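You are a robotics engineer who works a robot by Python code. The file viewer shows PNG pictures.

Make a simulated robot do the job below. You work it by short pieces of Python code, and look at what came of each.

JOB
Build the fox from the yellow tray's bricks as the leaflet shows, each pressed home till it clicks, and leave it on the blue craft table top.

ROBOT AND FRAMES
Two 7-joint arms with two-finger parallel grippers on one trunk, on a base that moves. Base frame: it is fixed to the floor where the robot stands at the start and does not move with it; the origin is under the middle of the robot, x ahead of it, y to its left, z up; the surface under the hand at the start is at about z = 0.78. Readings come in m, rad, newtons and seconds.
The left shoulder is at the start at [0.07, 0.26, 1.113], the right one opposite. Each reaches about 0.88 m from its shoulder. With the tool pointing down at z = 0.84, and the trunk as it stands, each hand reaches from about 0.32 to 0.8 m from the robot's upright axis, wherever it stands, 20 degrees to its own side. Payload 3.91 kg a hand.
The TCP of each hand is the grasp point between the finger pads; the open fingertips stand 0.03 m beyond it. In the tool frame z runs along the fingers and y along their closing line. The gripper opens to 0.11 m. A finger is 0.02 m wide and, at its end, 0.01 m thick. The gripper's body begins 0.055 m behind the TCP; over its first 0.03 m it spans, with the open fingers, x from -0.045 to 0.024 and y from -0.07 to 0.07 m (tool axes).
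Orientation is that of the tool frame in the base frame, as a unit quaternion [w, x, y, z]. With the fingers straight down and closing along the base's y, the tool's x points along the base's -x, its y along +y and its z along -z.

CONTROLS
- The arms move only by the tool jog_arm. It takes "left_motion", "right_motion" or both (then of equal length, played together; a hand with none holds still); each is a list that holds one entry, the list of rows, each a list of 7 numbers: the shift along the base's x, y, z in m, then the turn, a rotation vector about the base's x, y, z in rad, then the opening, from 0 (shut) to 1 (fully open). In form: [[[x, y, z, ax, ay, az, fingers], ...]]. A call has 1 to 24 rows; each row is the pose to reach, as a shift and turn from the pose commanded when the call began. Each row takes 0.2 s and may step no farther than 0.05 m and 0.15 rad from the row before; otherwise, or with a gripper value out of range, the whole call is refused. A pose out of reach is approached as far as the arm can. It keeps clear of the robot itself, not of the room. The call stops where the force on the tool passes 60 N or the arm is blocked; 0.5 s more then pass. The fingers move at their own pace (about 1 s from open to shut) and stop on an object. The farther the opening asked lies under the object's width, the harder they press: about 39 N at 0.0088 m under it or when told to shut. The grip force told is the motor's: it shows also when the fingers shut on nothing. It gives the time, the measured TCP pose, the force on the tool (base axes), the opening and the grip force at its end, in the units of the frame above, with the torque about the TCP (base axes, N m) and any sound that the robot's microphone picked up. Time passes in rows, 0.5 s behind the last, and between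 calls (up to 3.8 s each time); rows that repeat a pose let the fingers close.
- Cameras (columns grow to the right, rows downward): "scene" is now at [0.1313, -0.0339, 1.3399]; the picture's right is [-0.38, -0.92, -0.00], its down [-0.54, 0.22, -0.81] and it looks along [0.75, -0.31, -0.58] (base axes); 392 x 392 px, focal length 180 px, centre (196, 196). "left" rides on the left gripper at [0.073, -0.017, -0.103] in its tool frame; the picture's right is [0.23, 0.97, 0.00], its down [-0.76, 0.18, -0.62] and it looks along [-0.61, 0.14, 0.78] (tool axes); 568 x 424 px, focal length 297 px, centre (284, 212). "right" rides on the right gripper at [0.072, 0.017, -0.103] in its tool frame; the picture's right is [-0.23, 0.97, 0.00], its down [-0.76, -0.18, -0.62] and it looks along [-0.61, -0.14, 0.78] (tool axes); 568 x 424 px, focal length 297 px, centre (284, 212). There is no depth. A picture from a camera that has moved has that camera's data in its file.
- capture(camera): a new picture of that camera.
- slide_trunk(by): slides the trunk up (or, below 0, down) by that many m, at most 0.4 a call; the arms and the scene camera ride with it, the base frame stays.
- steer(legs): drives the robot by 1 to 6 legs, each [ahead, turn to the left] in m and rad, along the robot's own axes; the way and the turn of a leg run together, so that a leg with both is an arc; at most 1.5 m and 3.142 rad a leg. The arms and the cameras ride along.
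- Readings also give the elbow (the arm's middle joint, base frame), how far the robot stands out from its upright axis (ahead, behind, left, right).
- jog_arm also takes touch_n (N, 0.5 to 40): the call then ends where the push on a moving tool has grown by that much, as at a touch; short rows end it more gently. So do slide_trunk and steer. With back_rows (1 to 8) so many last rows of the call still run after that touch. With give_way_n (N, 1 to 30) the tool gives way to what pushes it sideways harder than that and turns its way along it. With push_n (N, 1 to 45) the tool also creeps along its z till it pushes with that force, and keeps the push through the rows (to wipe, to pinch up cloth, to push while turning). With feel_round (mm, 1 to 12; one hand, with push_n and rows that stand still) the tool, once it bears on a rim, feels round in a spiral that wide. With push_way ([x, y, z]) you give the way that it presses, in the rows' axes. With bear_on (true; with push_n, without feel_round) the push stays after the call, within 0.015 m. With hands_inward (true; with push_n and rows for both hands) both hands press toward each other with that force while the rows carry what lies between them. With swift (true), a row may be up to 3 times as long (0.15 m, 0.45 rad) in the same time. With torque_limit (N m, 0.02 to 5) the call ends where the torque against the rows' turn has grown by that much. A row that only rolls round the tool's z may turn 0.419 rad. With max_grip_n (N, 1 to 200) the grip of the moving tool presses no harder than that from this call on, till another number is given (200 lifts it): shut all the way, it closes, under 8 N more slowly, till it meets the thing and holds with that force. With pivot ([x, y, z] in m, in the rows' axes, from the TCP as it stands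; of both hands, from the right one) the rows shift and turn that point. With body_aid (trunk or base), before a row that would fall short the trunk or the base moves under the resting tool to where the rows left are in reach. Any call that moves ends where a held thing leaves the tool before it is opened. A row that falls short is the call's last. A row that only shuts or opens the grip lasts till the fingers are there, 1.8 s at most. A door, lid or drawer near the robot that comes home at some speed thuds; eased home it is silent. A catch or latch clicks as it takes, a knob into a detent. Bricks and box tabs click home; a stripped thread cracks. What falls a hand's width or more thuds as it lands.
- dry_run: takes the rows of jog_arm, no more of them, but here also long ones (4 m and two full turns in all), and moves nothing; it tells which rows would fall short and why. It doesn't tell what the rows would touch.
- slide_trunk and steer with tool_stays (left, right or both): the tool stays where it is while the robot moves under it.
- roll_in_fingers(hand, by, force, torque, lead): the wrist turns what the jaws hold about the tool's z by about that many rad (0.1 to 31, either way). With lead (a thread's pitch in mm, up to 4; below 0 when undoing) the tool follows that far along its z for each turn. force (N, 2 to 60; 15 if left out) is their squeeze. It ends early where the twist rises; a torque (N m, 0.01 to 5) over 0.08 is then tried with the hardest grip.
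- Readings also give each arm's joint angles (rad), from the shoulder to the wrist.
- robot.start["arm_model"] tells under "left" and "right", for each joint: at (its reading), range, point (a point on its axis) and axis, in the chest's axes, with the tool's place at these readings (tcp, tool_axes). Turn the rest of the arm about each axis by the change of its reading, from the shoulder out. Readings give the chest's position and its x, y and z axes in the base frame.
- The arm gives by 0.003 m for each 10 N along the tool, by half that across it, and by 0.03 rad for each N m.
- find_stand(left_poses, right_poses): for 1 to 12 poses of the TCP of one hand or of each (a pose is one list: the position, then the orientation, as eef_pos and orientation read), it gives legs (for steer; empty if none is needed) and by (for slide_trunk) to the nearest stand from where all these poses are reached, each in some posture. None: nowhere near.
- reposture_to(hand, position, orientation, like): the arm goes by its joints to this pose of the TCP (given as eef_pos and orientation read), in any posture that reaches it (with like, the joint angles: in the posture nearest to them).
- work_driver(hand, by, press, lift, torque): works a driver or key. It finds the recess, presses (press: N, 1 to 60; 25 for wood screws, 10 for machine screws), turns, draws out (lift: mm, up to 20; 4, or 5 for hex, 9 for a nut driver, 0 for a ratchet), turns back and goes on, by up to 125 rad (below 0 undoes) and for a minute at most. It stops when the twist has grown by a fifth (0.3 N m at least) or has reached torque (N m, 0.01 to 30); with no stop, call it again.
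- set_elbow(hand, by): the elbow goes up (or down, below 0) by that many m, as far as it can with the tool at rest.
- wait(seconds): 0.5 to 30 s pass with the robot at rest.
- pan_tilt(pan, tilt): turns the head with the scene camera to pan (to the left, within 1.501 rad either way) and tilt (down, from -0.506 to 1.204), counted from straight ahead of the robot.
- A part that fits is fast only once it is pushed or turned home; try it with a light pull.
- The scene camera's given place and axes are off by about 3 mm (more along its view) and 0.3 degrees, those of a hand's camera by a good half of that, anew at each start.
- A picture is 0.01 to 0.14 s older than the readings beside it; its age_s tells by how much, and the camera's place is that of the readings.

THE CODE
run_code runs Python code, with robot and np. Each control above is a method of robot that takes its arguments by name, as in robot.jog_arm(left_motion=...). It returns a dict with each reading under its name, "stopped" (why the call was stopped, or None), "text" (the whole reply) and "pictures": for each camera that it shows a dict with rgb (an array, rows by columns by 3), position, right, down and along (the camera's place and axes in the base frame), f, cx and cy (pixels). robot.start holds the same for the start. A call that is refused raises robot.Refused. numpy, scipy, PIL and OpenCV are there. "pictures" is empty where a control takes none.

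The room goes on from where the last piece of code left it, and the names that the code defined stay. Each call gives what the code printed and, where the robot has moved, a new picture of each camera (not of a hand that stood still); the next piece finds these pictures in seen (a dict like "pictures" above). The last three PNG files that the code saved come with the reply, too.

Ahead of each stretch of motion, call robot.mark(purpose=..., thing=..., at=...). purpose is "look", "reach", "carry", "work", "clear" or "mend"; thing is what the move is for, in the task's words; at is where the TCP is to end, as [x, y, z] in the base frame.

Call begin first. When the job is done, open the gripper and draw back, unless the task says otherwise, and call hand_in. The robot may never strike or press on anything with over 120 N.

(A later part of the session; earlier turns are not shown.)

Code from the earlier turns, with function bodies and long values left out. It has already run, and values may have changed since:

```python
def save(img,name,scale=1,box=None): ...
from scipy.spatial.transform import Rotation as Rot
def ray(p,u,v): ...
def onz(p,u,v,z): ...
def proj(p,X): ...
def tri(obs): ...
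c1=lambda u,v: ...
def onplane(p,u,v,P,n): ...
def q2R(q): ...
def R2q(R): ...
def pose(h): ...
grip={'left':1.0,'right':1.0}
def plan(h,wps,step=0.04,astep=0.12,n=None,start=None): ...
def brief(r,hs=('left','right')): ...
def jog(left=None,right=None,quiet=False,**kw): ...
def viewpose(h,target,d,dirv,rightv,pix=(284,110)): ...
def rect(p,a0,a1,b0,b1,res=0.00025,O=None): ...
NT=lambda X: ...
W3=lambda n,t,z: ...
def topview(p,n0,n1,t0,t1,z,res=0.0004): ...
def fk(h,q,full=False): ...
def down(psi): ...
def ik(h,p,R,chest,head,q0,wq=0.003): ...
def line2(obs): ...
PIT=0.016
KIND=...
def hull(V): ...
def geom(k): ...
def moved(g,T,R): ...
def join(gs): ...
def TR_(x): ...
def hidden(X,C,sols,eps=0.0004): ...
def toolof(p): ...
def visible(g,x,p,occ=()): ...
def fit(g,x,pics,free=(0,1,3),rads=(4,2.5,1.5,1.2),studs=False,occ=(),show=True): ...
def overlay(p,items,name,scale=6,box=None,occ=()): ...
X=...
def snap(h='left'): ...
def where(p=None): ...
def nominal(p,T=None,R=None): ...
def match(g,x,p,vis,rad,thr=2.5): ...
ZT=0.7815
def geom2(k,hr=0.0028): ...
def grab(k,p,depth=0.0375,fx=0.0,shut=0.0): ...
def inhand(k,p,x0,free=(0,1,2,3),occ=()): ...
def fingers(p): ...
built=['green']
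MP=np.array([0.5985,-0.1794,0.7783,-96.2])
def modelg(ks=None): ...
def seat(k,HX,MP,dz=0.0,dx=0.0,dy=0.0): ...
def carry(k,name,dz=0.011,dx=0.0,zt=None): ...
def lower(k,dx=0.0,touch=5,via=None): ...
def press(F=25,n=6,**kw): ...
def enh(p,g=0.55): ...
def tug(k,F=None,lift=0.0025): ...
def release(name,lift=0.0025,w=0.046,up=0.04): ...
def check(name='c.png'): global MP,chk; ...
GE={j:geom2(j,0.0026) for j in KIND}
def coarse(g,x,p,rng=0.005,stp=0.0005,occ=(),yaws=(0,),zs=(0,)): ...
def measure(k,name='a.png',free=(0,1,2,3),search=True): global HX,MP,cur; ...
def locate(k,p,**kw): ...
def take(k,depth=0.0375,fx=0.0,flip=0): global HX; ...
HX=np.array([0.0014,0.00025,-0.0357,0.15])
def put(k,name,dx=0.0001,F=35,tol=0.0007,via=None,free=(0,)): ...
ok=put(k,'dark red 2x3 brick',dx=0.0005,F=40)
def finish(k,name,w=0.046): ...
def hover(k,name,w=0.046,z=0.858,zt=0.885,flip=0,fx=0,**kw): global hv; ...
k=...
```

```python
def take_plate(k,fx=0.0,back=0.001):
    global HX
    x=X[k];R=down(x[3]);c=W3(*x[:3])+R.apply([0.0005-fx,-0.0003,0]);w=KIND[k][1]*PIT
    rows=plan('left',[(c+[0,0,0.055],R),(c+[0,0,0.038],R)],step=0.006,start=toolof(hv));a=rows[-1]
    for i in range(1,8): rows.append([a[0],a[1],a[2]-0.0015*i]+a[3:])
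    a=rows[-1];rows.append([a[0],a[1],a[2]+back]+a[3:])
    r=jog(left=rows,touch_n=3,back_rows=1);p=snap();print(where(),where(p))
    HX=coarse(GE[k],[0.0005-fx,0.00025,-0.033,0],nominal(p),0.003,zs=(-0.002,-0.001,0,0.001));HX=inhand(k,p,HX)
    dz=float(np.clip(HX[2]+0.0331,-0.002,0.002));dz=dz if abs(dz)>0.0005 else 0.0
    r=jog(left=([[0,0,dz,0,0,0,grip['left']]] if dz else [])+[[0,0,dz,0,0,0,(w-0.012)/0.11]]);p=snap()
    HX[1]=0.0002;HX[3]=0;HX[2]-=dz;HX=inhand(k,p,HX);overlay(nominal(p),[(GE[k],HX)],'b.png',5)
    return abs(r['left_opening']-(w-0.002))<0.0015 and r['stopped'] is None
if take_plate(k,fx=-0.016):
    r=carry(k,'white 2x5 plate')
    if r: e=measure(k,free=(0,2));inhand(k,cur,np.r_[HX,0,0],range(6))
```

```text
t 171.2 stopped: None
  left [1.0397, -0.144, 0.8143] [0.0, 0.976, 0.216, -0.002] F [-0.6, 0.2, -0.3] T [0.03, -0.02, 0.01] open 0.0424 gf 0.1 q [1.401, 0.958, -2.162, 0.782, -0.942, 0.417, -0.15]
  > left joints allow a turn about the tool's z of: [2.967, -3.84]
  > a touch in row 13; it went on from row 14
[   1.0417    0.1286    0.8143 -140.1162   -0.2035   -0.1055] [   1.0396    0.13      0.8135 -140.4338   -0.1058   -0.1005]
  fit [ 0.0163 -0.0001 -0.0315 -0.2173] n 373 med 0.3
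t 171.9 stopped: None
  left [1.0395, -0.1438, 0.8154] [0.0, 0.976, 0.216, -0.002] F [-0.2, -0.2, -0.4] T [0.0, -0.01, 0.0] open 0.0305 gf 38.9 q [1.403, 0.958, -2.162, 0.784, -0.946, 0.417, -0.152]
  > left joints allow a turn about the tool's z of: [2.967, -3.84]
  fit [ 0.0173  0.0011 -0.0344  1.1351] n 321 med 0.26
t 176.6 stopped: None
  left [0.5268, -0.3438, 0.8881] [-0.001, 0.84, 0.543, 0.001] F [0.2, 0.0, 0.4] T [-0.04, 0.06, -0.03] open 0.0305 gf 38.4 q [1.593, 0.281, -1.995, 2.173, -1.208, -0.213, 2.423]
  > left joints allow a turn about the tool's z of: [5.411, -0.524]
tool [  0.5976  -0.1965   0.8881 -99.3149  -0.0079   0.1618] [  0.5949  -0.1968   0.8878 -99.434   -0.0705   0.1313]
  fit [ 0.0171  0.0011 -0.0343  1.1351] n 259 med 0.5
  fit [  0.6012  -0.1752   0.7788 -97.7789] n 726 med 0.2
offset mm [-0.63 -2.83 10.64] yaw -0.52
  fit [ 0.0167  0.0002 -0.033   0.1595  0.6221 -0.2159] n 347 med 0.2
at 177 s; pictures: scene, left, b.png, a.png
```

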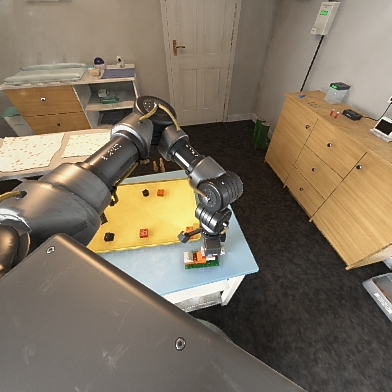

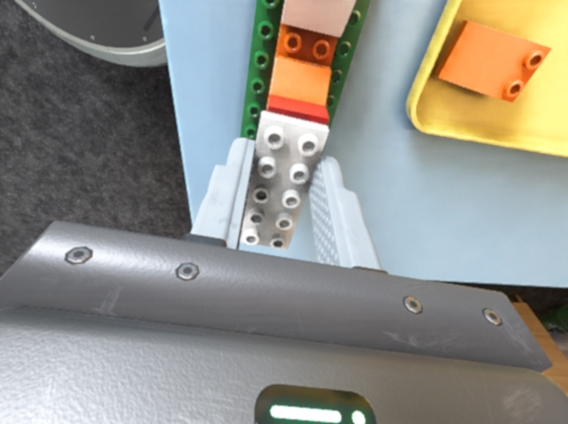

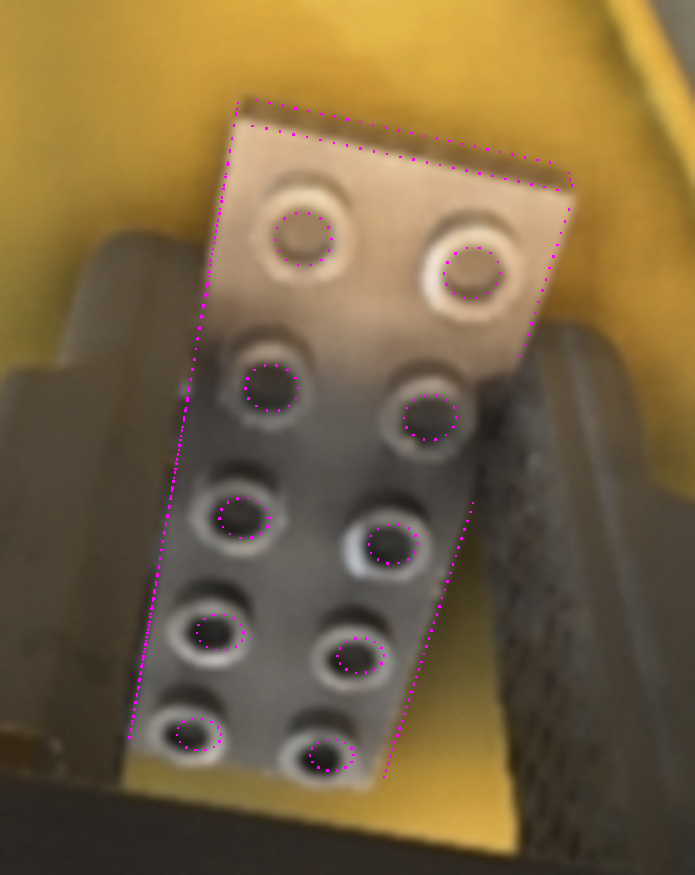

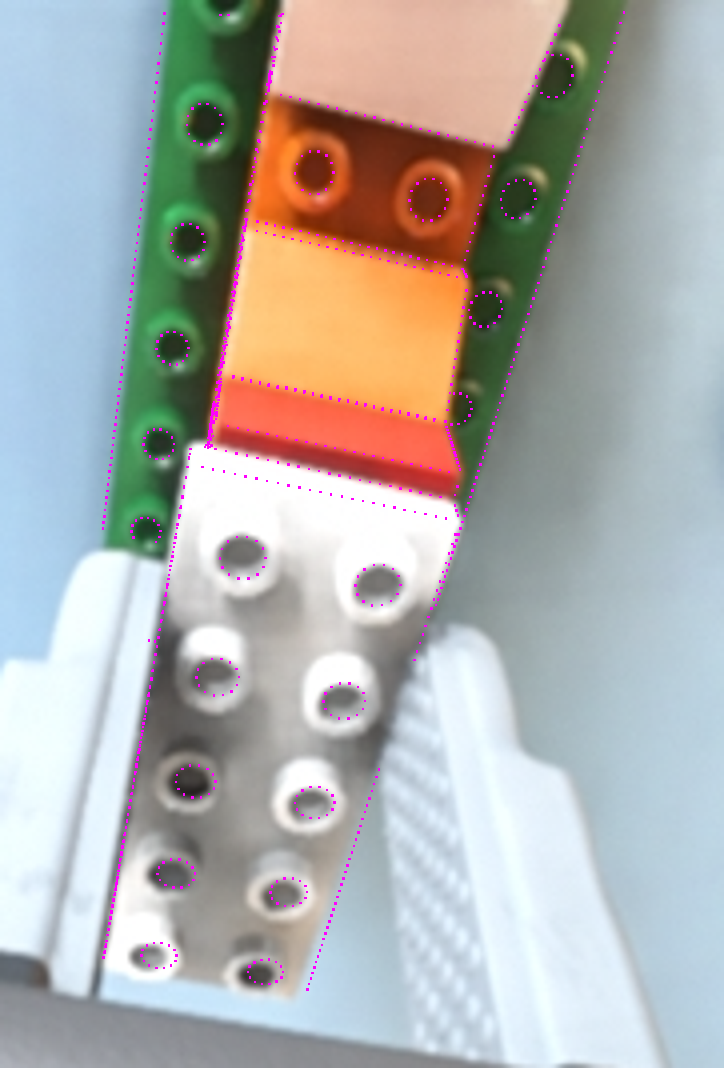

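```python
HX=np.array([0.0166,0.0001,-0.033,0.05]);e=measure(k,None,free=(0,))
ok=put(k,'white 2x5 plate',dx=0.0004,F=40)
```

```text
tool [  0.5976  -0.1965   0.8881 -99.3149  -0.0079   0.1618] [  0.5949  -0.1968   0.8878 -99.434   -0.0705   0.1313]
  fit [ 0.0166  0.0001 -0.033   0.05  ] n 346 med 0.2
  fit [  0.6012  -0.1751   0.7789 -97.7856] n 720 med 0.2
offset mm [-1.19 -3.76 11.92] yaw -1.6
t 179.1 stopped: stopped in row 10 (left hand): the force on the tool changed by as much as was asked; the commanded pose now lies on the row's line, as far along as the tool got
  left [0.5286, -0.3471, 0.8797] [-0.001, 0.831, 0.556, 0.001] F [0.1, 0.3, 0.4] T [0.02, -0.02, -0.01] open 0.0305 gf 39.4 q [1.571, 0.286, -2.002, 2.143, -1.203, -0.227, 2.417]
  > left joints allow a turn about the tool's z of: [5.411, -0.524]
  > stopped in row 10 (left hand): the force on the tool changed by as much as was asked; the commanded pose now lies on the row's line, as far along as the tool got
tool [  0.6002  -0.1992   0.8797 -97.5036  -0.0105   0.1617] [  0.5982  -0.1988   0.8774 -97.8517   0.0092   0.1392]
  fit [ 0.0166  0.0001 -0.033   0.05  ] n 345 med 0.25
  fit [  0.6016  -0.1756   0.7776 -97.8053] n 796 med 0.19
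offset mm [ 0.05 -0.19  2.77] yaw 0.0
t 180.6 stopped: None
  left [0.5277, -0.3463, 0.8738] [0.004, 0.832, 0.554, 0.002] F [3.8, 1.7, 38.0] T [0.04, -0.04, -0.03] open 0.0305 gf 39.0 q [1.555, 0.284, -2.005, 2.131, -1.204, -0.246, 2.405]
  > left_mean force: [2.67, 1.69, 26.63]
  > right_mean force: [0.01, -0.15, 0.09]
  > left joints allow a turn about the tool's z of: [5.411, -0.524]
  > heard: click
tool [  0.5991  -0.1987   0.8738 -97.7582   0.4956  -0.1314] [  0.5976  -0.2002   0.8738 -97.9282   0.5748  -0.2199]
  fit [ 0.0165  0.0001 -0.0313  0.05  ] n 355 med 0.21
  fit [  0.6015  -0.1771   0.7788 -97.732 ] n 851 med 0.28
offset mm [ 0.08 -0.29 -0.32] yaw -0.15
at 181 s; pictures: scene, left, a.png, b.png
```

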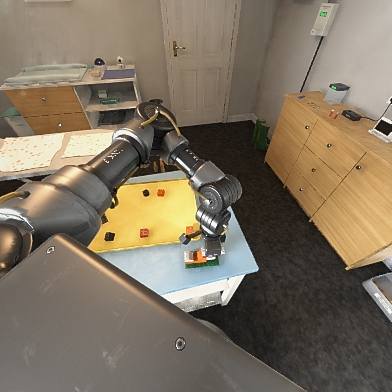

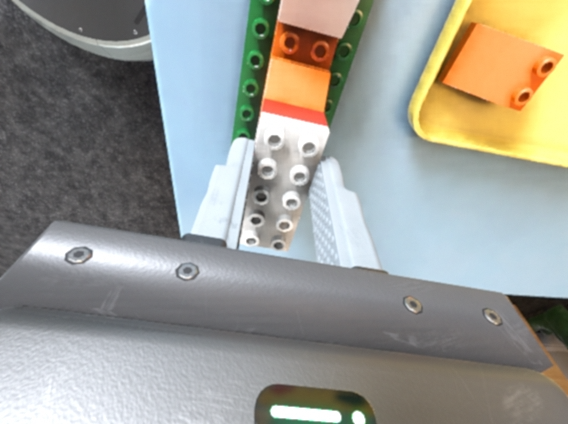

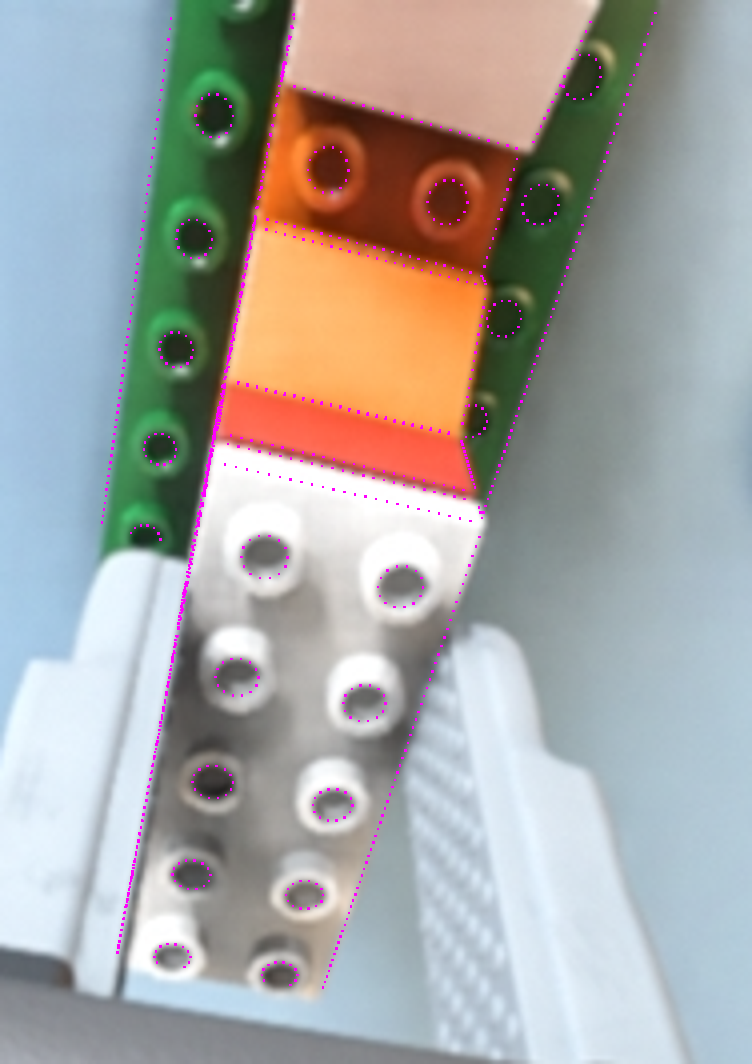

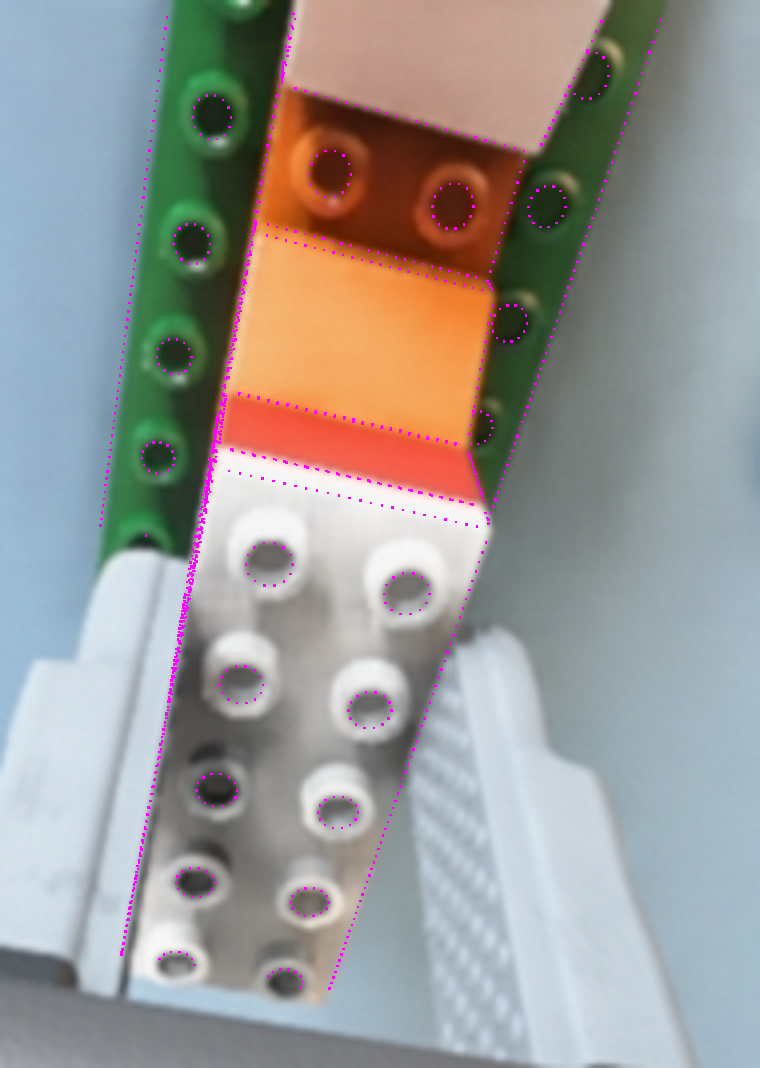

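```python
if ok and finish(k,'white 2x5 plate',w=0.044):
    k='osl3';locate(k,chk);hover(k,'orange 2x3 slope',w=0.044,fx=-0.006,zt=0.895)
```

```text
t 181.5 stopped: None
  left [0.529, -0.3458, 0.8745] [0.001, 0.831, 0.556, 0.0] F [0.2, 0.7, 0.0] T [-0.01, 0.01, -0.01] open 0.0305 gf 39.2 q [1.56, 0.288, -2.0, 2.142, -1.208, -0.237, 2.416]
  > left joints allow a turn about the tool's z of: [5.411, -0.524]
tool [  0.6002  -0.1979   0.8745 -97.5036   0.0861  -0.0756] [  0.5993  -0.1984   0.8756 -97.7325   0.1099   0.1252]
  fit [ 0.0164  0.0001 -0.0312  0.05  ] n 337 med 0.2
  fit [  0.6025  -0.1748   0.7808 -97.4564] n 890 med 0.2
offset mm [ 0.12 -0.01 -0.47] yaw -0.23
t 183.1 stopped: None
  left [0.5285, -0.347, 0.9165] [0.001, 0.831, 0.556, 0.0] F [0.3, -0.2, 0.3] T [0.03, 0.03, -0.01] open 0.0437 gf 0.2 q [1.646, 0.295, -1.944, 2.211, -1.244, -0.15, 2.48]
  > left joints allow a turn about the tool's z of: [5.411, -0.524]
  fit [  0.6021  -0.1748   0.7792 -97.5263] n 1058 med 0.18
  fit [  0.7195  -0.1549   0.7813 169.4147] n 199 med 0.13
  fit [  0.7195  -0.1549   0.7814 169.468 ] n 199 med 0.14
t 187.2 stopped: None
  left [0.6596, -0.3375, 0.8571] [0.0, 0.975, -0.221, 0.001] F [1.2, 0.6, 0.3] T [0.01, 0.0, 0.0] open 0.0437 gf 0.1 q [1.597, 0.581, -2.115, 1.97, -1.068, -0.178, 0.316]
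  > left joints allow a turn about the tool's z of: [3.316, -2.618]
[  0.7243  -0.1562   0.8571 169.383    0.1145   0.0043] [  0.7222  -0.1546   0.8565 169.2724   0.091    0.0278] [0.2106, -0.0987, 1.2456] [0.8234 0.0208 1.2391]
  fit [  0.7156  -0.1525   0.7824 169.2712] n 259 med 0.12
  fit [  0.7154  -0.1525   0.7819 169.3001] n 254 med 0.16
at 187 s; pictures: scene, left, b.png, c.png, a.png
```

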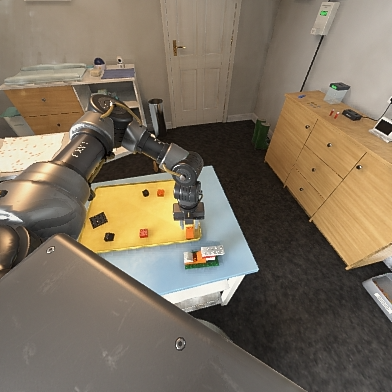

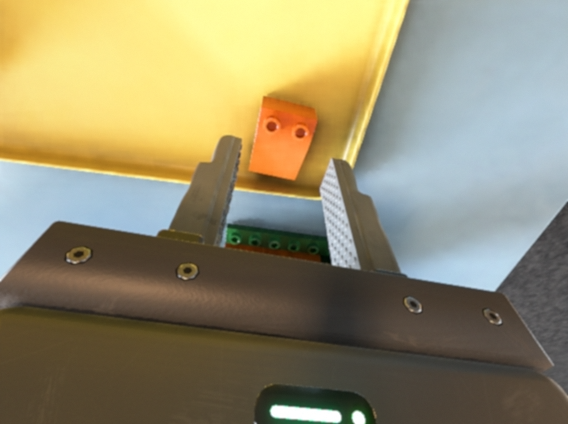

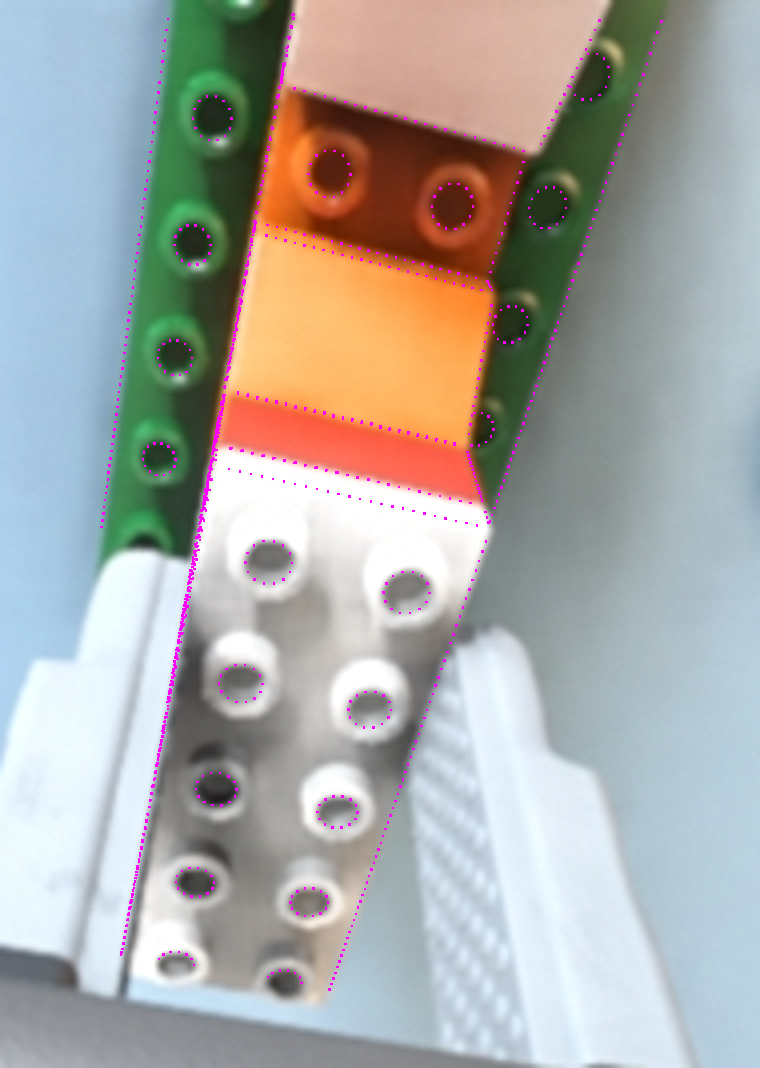

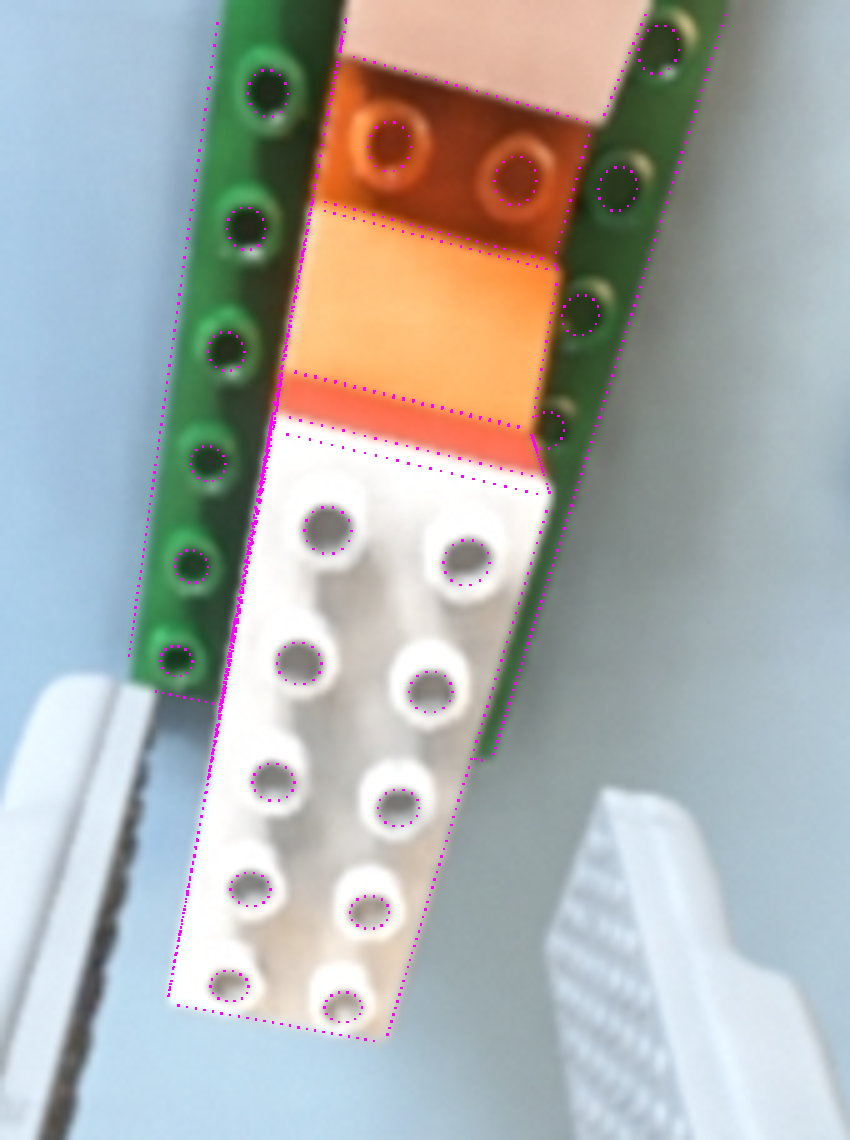

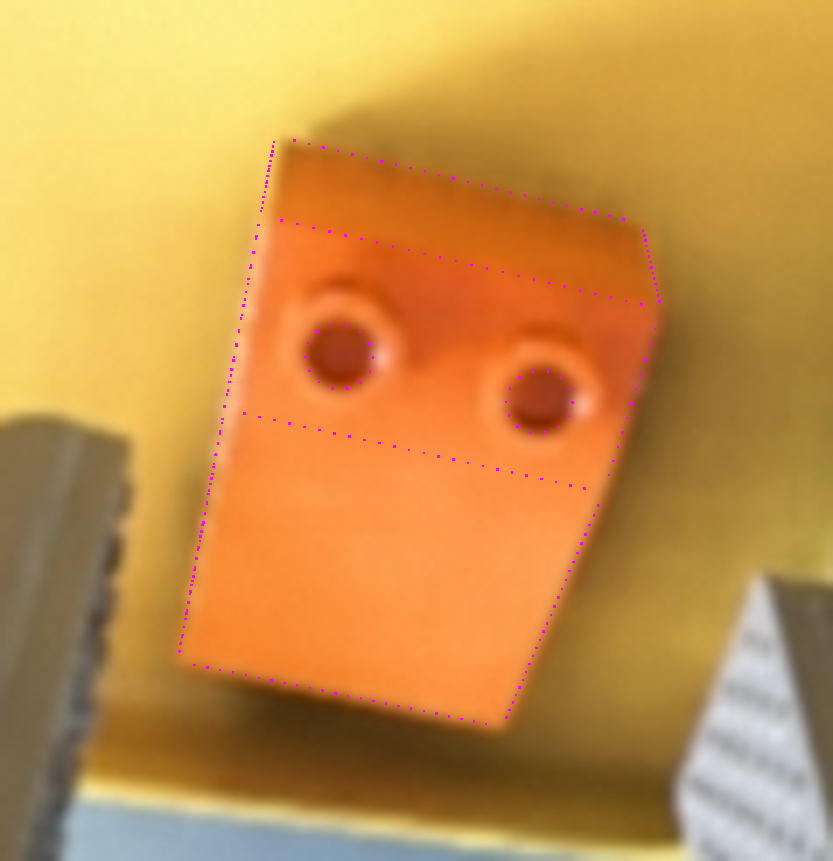

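```python
print('rim',NT(onz(hv,353,165,0.796)))
if take(k,0.036,fx=-0.006):
    r=carry(k,'orange 2x3 slope')
    if r: e=measure(k,free=(0,));inhand(k,cur,np.r_[HX,0,0],range(6))
```

```text
rim [ 0.7064 -0.1987  0.796 ]
t 189.1 stopped: None
  left [0.6596, -0.3352, 0.819] [0.0, 0.975, -0.222, 0.0] F [-0.4, 0.2, 0.0] T [0.05, 0.0, -0.01] open 0.0305 gf 38.8 q [1.51, 0.567, -2.129, 1.894, -1.018, -0.227, 0.253]
  > left joints allow a turn about the tool's z of: [3.316, -2.793]
[  0.7237  -0.154    0.819  169.2713   0.       0.    ] [  0.722   -0.1535   0.8193 168.9933   0.0217  -0.    ]
  fit [ 0.0072  0.0002 -0.0357  0.15  ] n 225 med 0.27
  by height -0.03765000000000007
  fit [ 0.0075  0.0002 -0.0364  0.15  ] n 227 med 0.3
t 193.8 stopped: None
  left [0.5199, -0.3691, 0.8975] [0.001, 0.832, 0.555, 0.0] F [0.5, 1.2, -0.9] T [0.02, -0.02, -0.01] open 0.0305 gf 39.4 q [1.637, 0.23, -2.012, 2.103, -1.168, -0.155, 2.426]
  > left joints allow a turn about the tool's z of: [5.411, -0.524]
tool [  0.5974  -0.2227   0.8975 -97.6626   0.086   -0.0757] [  0.5971  -0.2231   0.8961 -97.8847   0.2115   0.0527]
  fit [ 0.0075  0.0002 -0.0364  0.15  ] n 246 med 0.21
  fit [  0.6026  -0.1758   0.7787 -97.6522] n 921 med 0.12
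offset mm [-0.87  1.21 10.64] yaw -0.08
  fit [ 0.007   0.0001 -0.0354  0.3636  0.498   0.1662] n 202 med 0.1
at 194 s; pictures: scene, left, b.png, a.png
```

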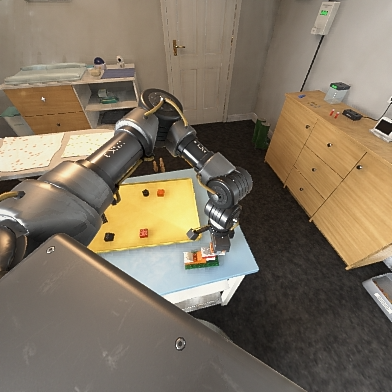

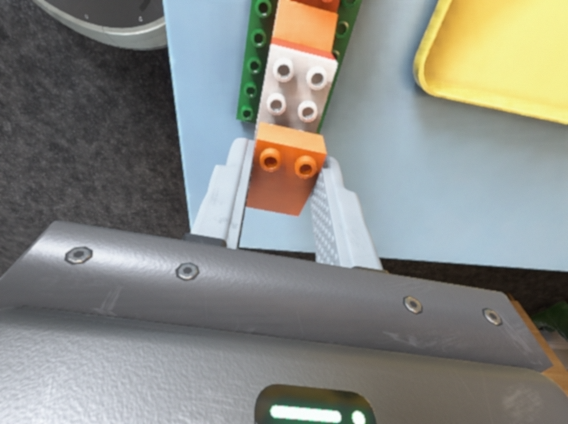

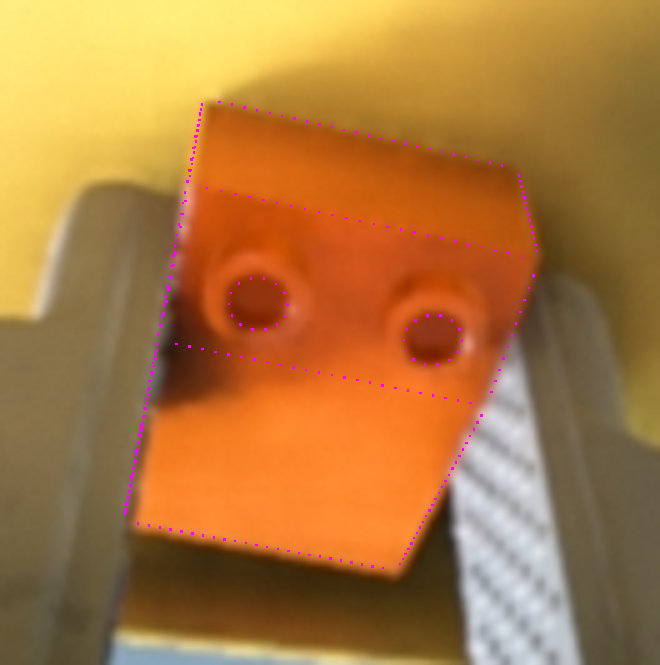

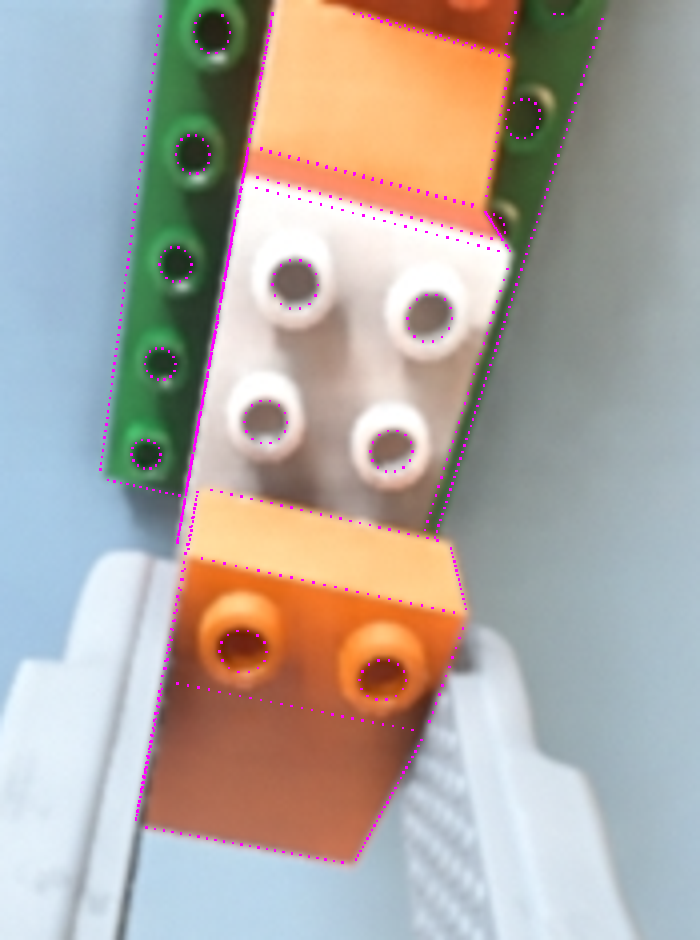

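```python
HX=np.array([0.0072,0.00015,-0.0357,0.2])
ok=put(k,'orange 2x3 slope',dx=0.0003,F=32)
```

```text
t 196.2 stopped: stopped in row 9 (left hand): the force on the tool changed by as much as was asked; the commanded pose now lies on the row's line, as far along as the tool got
  left [0.5184, -0.3708, 0.8895] [0.001, 0.83, 0.558, 0.001] F [0.3, 0.7, -0.1] T [-0.04, -0.02, -0.02] open 0.0305 gf 39.2 q [1.62, 0.222, -2.016, 2.084, -1.166, -0.168, 2.426]
  > left joints allow a turn about the tool's z of: [5.411, -0.524]
  > stopped in row 9 (left hand): the force on the tool changed by as much as was asked; the commanded pose now lies on the row's line, as far along as the tool got
tool [  0.5964  -0.2248   0.8895 -97.2494   0.1617   0.0108] [  0.5933  -0.2246   0.8898 -97.3851   0.1227  -0.0711]
  fit [ 0.0072  0.0001 -0.0357  0.2   ] n 246 med 0.12
  fit [  0.601   -0.1748   0.7785 -97.4476] n 842 med 0.38
offset mm [ 1.67 -0.94  5.22] yaw 0.26
not pressed
at 196 s; pictures: scene, left, a.png
```

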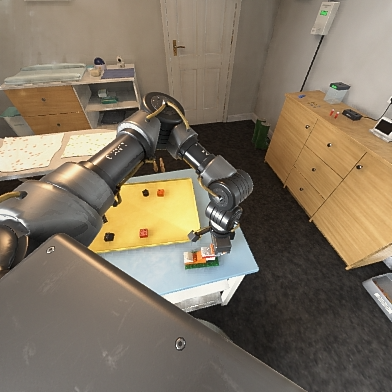

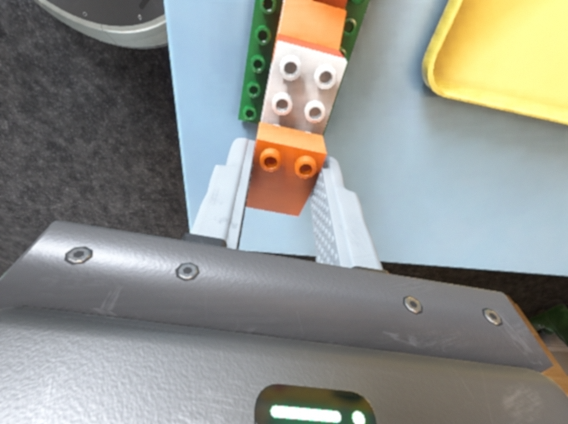

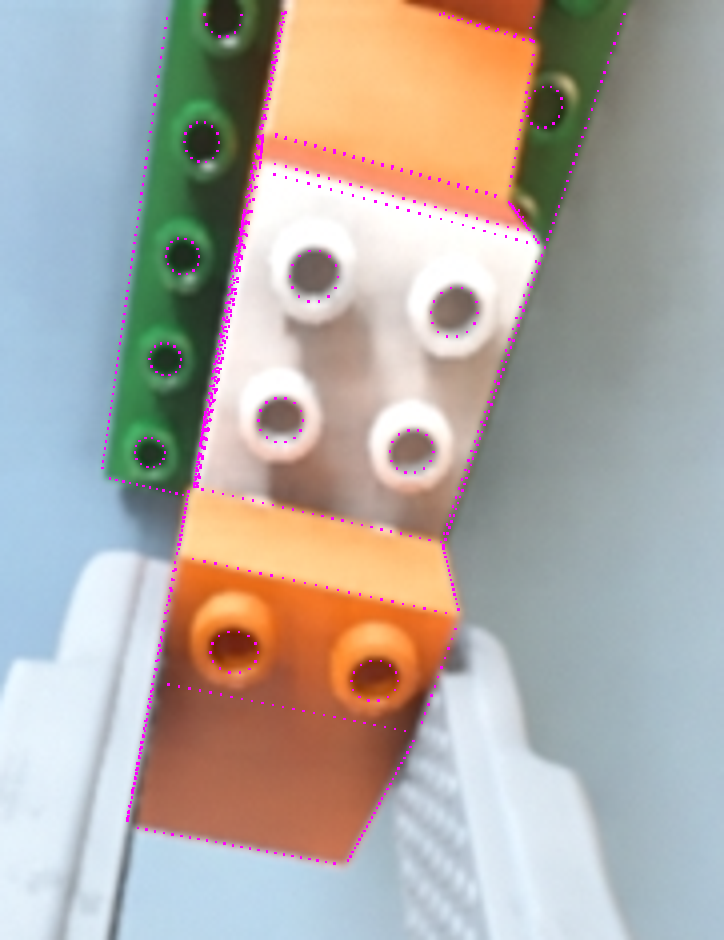

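```python
def nudge(k,e,dx=0.0002,up=0.0012):
    d=TR_(MP)[1].apply([dx-e[0],-e[1],0]);g=grip['left']
    rows=[[0,0,up,0,0,0,g],[d[0],d[1],up,0,0,0,g]]+[[d[0],d[1],up-0.0011*i,0,0,0,g] for i in range(1,9)]
    r=jog(left=[list(map(float,x)) for x in rows],touch_n=5);return measure(k,free=(0,))
T,R=toolof(cur);A=R*down(0).inv();occ=[A.apply(v)+T for v in moved(GE[k],*TR_(HX))['s']]
fit(modelg(['wpl','red23']),MP,[cur],free=(0,1,3),studs=True,occ=occ,rads=(2,1.5,1.2))
robot.mark(purpose='mend',thing='orange 2x3 slope',at=seat(k,HX,MP,0.003)[0].tolist())
e=nudge(k,np.array([0.00167,-0.00094]))
if np.abs(e[:2]-[0.0002,0]).max()<0.0007:
    robot.mark(purpose='work',thing='orange 2x3 slope',at=seat(k,HX,MP)[0].tolist())
    r=press(32,7);e=measure(k,'b.png',free=(0,2));ok='click' in r['text']
```

```text
fit [  0.6006  -0.1747   0.7785 -97.3734] n 311 med 0.22
t 198.1 stopped: stopped in row 7 (left hand): the force on the tool changed by as much as was asked; the commanded pose now lies on the row's line, as far along as the tool got
  left [0.5185, -0.3691, 0.8888] [0.001, 0.83, 0.558, 0.001] F [0.2, 0.3, 0.3] T [0.02, 0.02, 0.01] open 0.0305 gf 39.3 q [1.618, 0.225, -2.018, 2.086, -1.166, -0.171, 2.424]
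  > left joints allow a turn about the tool's z of: [5.411, -0.524]
  > stopped in row 7 (left hand): the force on the tool changed by as much as was asked; the commanded pose now lies on the row's line, as far along as the tool got
tool [  0.5961  -0.2231   0.8888 -97.2494   0.1617   0.0108] [  0.5944  -0.224    0.8869 -97.4266   0.1478   0.0216]
  fit [ 0.0072  0.0001 -0.0357  0.2   ] n 246 med 0.11
  fit [  0.6008  -0.1754   0.7771 -97.151 ] n 881 med 0.25
offset mm [ 0.17 -0.16  3.69] yaw -0.08
t 199.7 stopped: None
  left [0.5179, -0.37, 0.8841] [0.002, 0.83, 0.557, 0.001] F [2.3, 1.3, 32.1] T [0.15, 0.02, 0.04] open 0.0305 gf 39.3 q [1.606, 0.225, -2.018, 2.073, -1.166, -0.178, 2.41]
  > left_mean force: [1.48, -0.24, 23.11]
  > right_mean force: [0.09, 0.07, -0.09]
  > left joints allow a turn about the tool's z of: [5.411, -0.524]
  > heard: click
tool [  0.5957  -0.2241   0.8841 -97.3446   0.248   -0.0648] [  0.595   -0.2236   0.8839 -97.4916   0.3108  -0.0108]
  fit [ 0.0074  0.0001 -0.0358  0.2   ] n 235 med 0.2
  fit [  0.6017  -0.1751   0.7771 -97.2712] n 879 med 0.31
offset mm [ 0.36 -0.17  0.57] yaw -0.02
at 200 s; pictures: scene, left, a.png, b.png
```

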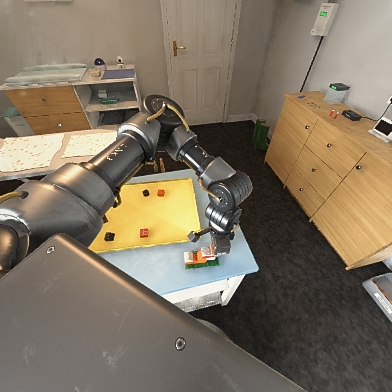

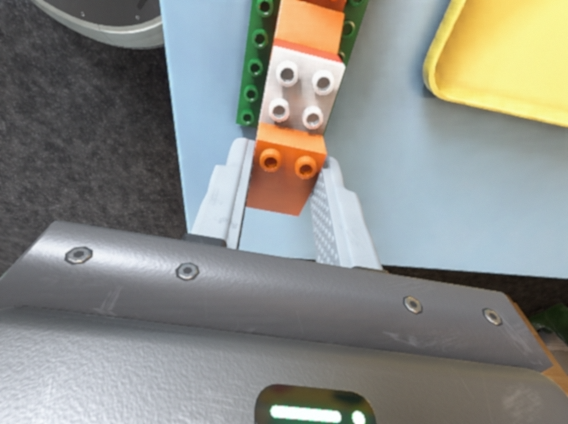

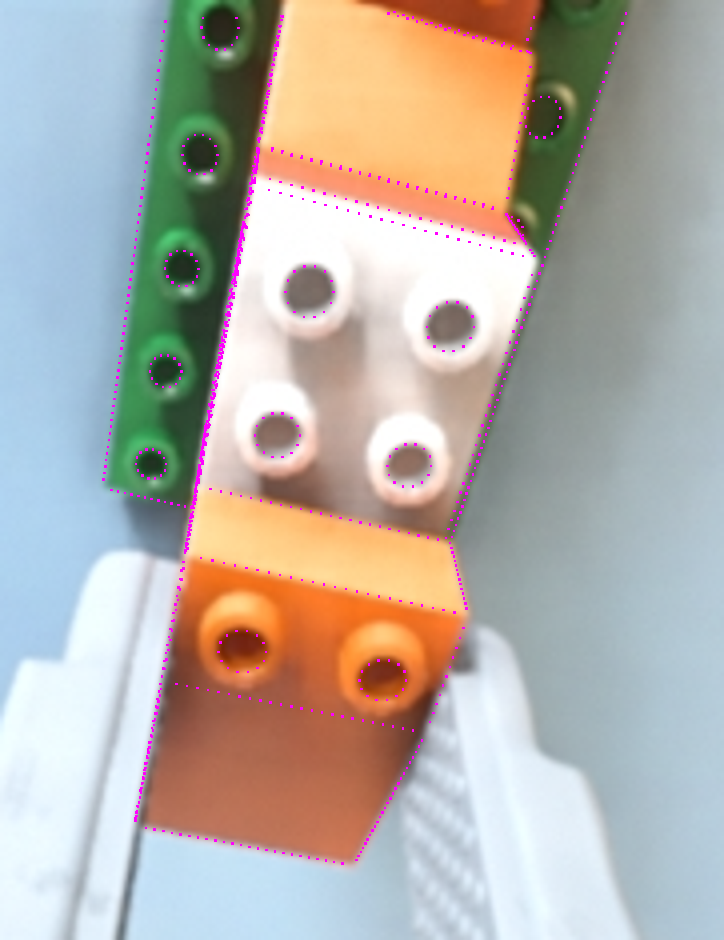

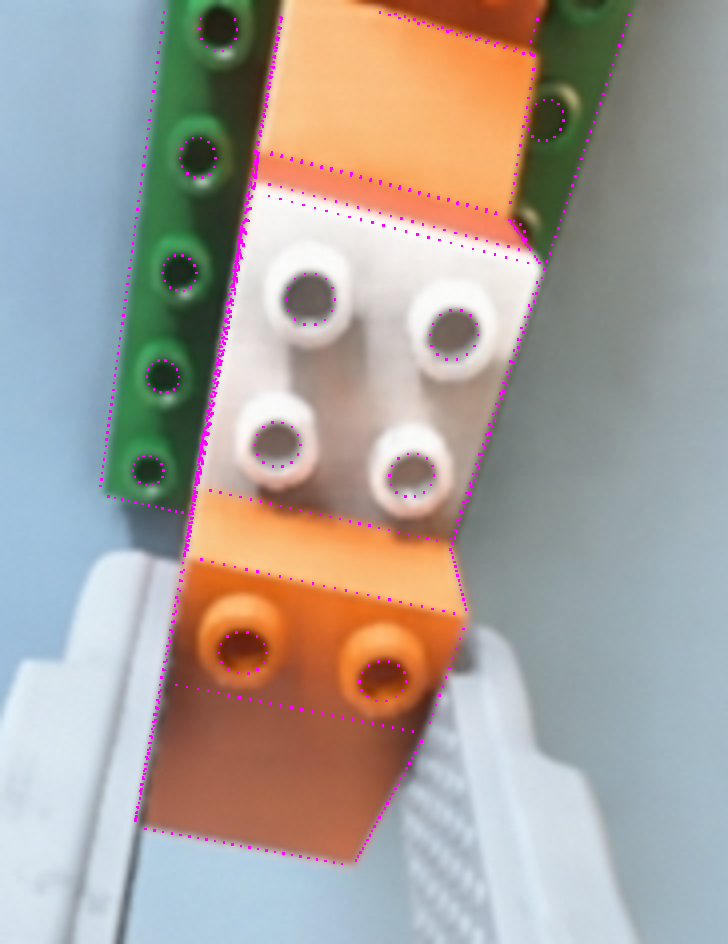

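```python
if ok and finish(k,'orange 2x3 slope'):
    k='o22b';X[k]=np.array([0.971,-0.06,ZT,-103.5]);hover(k,'orange 2x2 brick',zt=0.89)
```

```text
t 200.5 stopped: None
  left [0.5179, -0.3681, 0.887] [0.001, 0.83, 0.558, 0.0] F [0.6, -0.9, -0.2] T [-0.07, 0.0, 0.01] open 0.0305 gf 38.9 q [1.613, 0.229, -2.012, 2.089, -1.171, -0.175, 2.423]
  > left joints allow a turn about the tool's z of: [5.411, -0.524]
tool [  0.5952  -0.2223   0.887  -97.2495   0.0863  -0.0754] [  0.595   -0.2231   0.8872 -97.465    0.0664   0.0151]
  fit [ 0.0073  0.0001 -0.0357  0.2   ] n 247 med 0.2
  fit [  0.6013  -0.1743   0.7812 -97.1888] n 952 med 0.2
offset mm [ 0.46  0.01 -0.1 ] yaw -0.08
t 202.1 stopped: None
  left [0.5184, -0.3702, 0.9285] [0.001, 0.83, 0.558, 0.0] F [0.8, 0.1, 0.7] T [0.02, 0.0, 0.01] open 0.0458 gf 0.1 q [1.695, 0.243, -1.955, 2.15, -1.208, -0.093, 2.477]
  > left joints allow a turn about the tool's z of: [5.411, -0.524]
  fit [  0.6003  -0.1749   0.7787 -97.1703] n 1030 med 0.21
t 205.0 stopped: None
  left [0.9233, -0.3064, 0.856] [-0.004, 0.86, 0.51, -0.002] F [0.5, 0.3, -0.4] T [0.03, -0.01, -0.03] open 0.0458 gf 0.1 q [1.595, 0.787, -2.18, 1.204, -1.019, 0.225, 0.969]
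  > left joints allow a turn about the tool's z of: [4.014, -2.269]
[   0.9711   -0.0583    0.856  -103.7368   -0.4879    0.157 ] [   0.9691   -0.0572    0.8573 -103.9178   -0.4337    0.1628] [0.2098, -0.0981, 1.2453] [0.8355 0.101  1.2338]
  fit [   0.9689   -0.0617    0.7821 -103.9288] n 242 med 0.21
  fit [   0.9689   -0.0619    0.7818 -103.8211] n 241 med 0.23
at 205 s; pictures: scene, left, b.png, c.png, a.png
```

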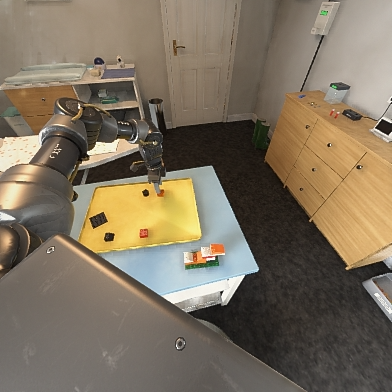

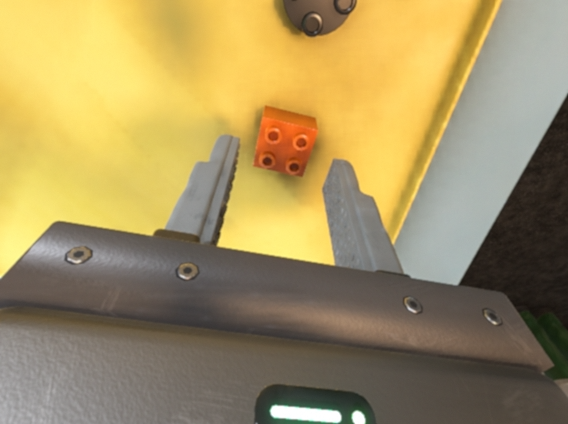

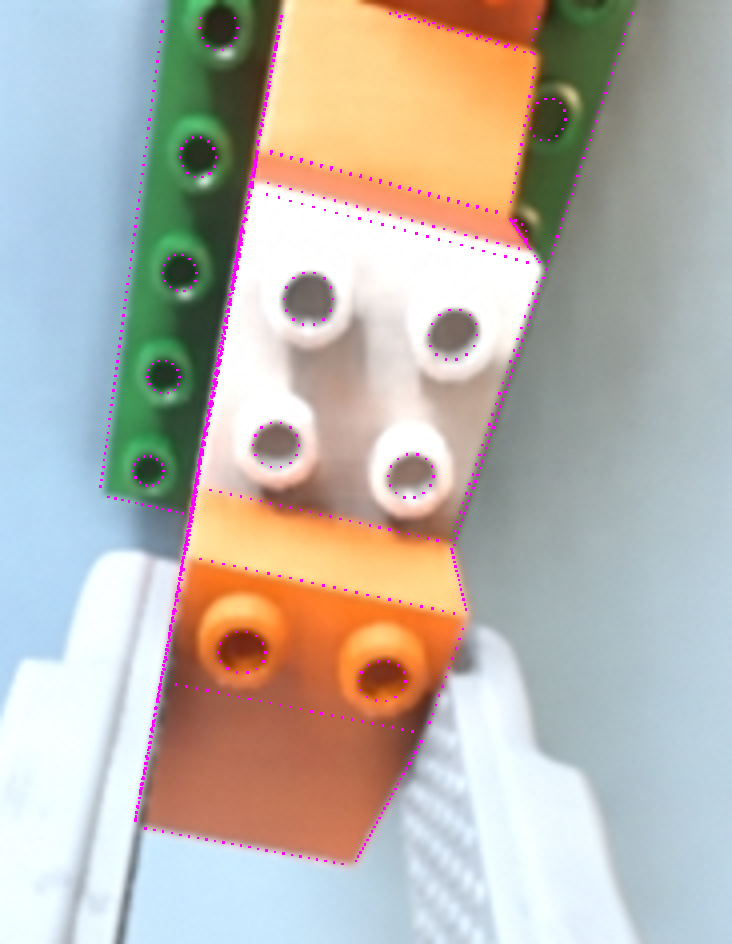

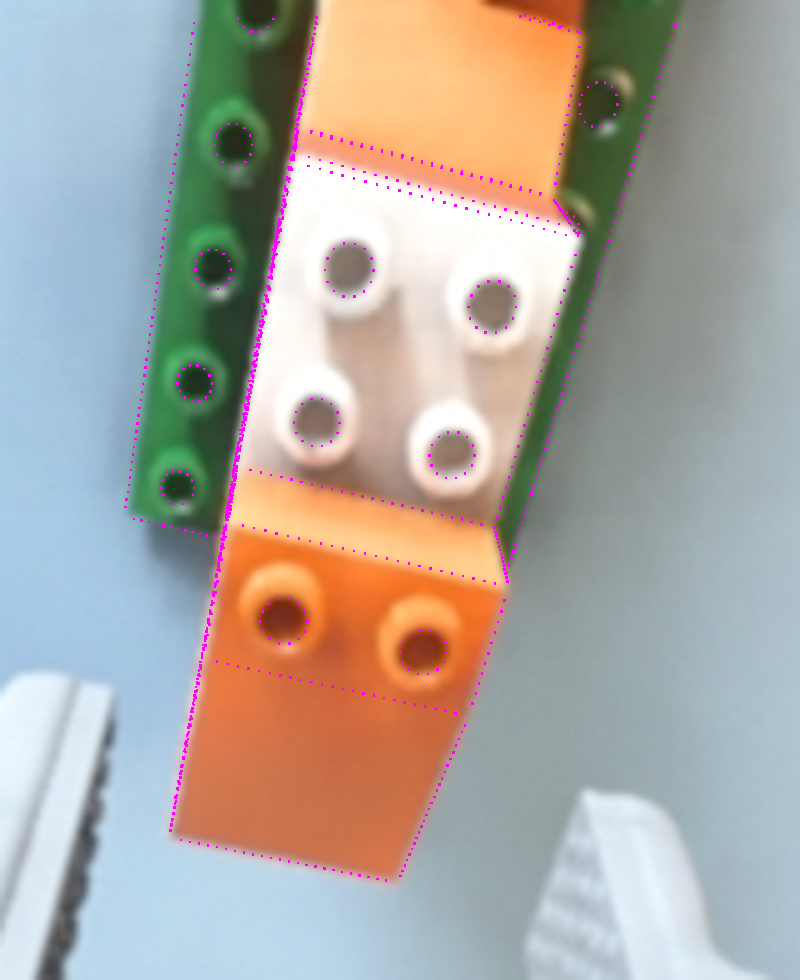

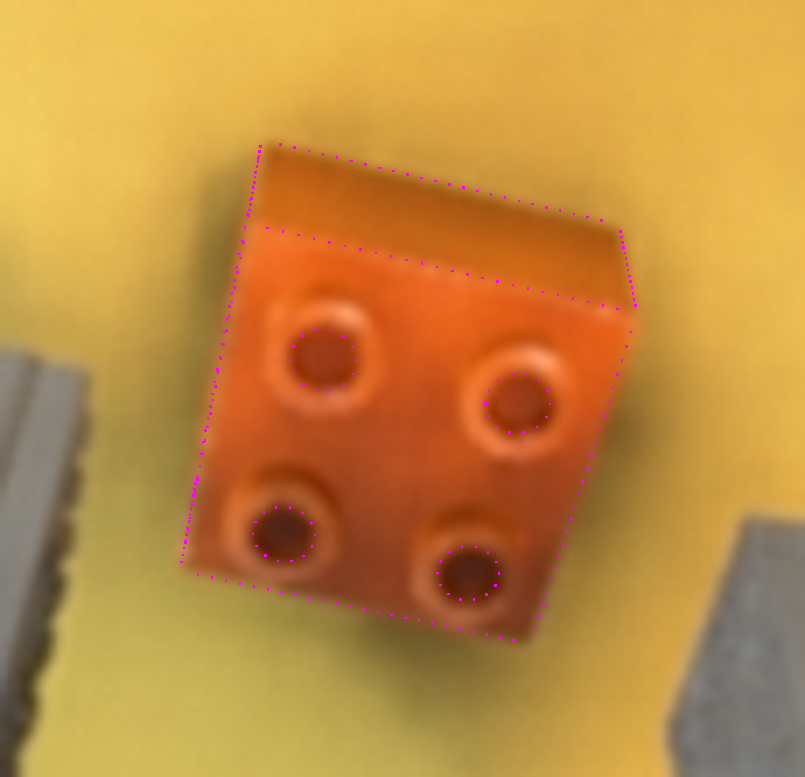

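```python
hv_o=hv
if take(k,0.0365):
    r=carry(k,'orange 2x2 brick',dx=-0.006)
    if r: e=measure(k,free=(0,));inhand(k,cur,HX)
```

```text
t 207.0 stopped: None
  left [0.9209, -0.3102, 0.8183] [0.001, 0.86, 0.511, 0.0] F [0.0, -0.9, 0.2] T [0.02, 0.03, -0.01] open 0.0309 gf 39.2 q [1.503, 0.75, -2.168, 1.133, -0.955, 0.211, 0.962]
  > left joints allow a turn about the tool's z of: [4.189, -2.269]
[   0.9697   -0.0625    0.8183 -103.6381    0.0819   -0.0801] [   0.9686   -0.0633    0.8178 -103.8639    0.1129   -0.103 ]
  fit [-0.0008  0.0002 -0.0365  0.15  ] n 239 med 0.39
  by height -0.03654999999999997
  fit [-0.0007  0.0002 -0.0365  0.15  ] n 239 med 0.32
t 210.7 stopped: None
  left [0.5329, -0.3332, 0.8965] [0.002, 0.831, 0.556, 0.002] F [-0.4, 0.6, -1.5] T [0.04, 0.0, 0.02] open 0.0309 gf 39.2 q [1.639, 0.29, -2.04, 2.224, -1.173, -0.216, 2.478]
  > left joints allow a turn about the tool's z of: [5.411, -0.524]
tool [  0.6007  -0.1847   0.8965 -97.5034   0.3235   0.021 ] [  0.5981  -0.1854   0.8952 -97.7686   0.4056   0.0206]
  fit [-0.0006  0.0002 -0.0365  0.15  ] n 229 med 0.3
  fit [  0.6011  -0.1751   0.7779 -97.2174] n 1018 med 0.28
offset mm [-6.08 -1.25 10.47] yaw -0.4
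  fit [-0.0011  0.0001 -0.0358 -0.1412] n 240 med 0.29
at 211 s; pictures: scene, left, b.png, a.png
```

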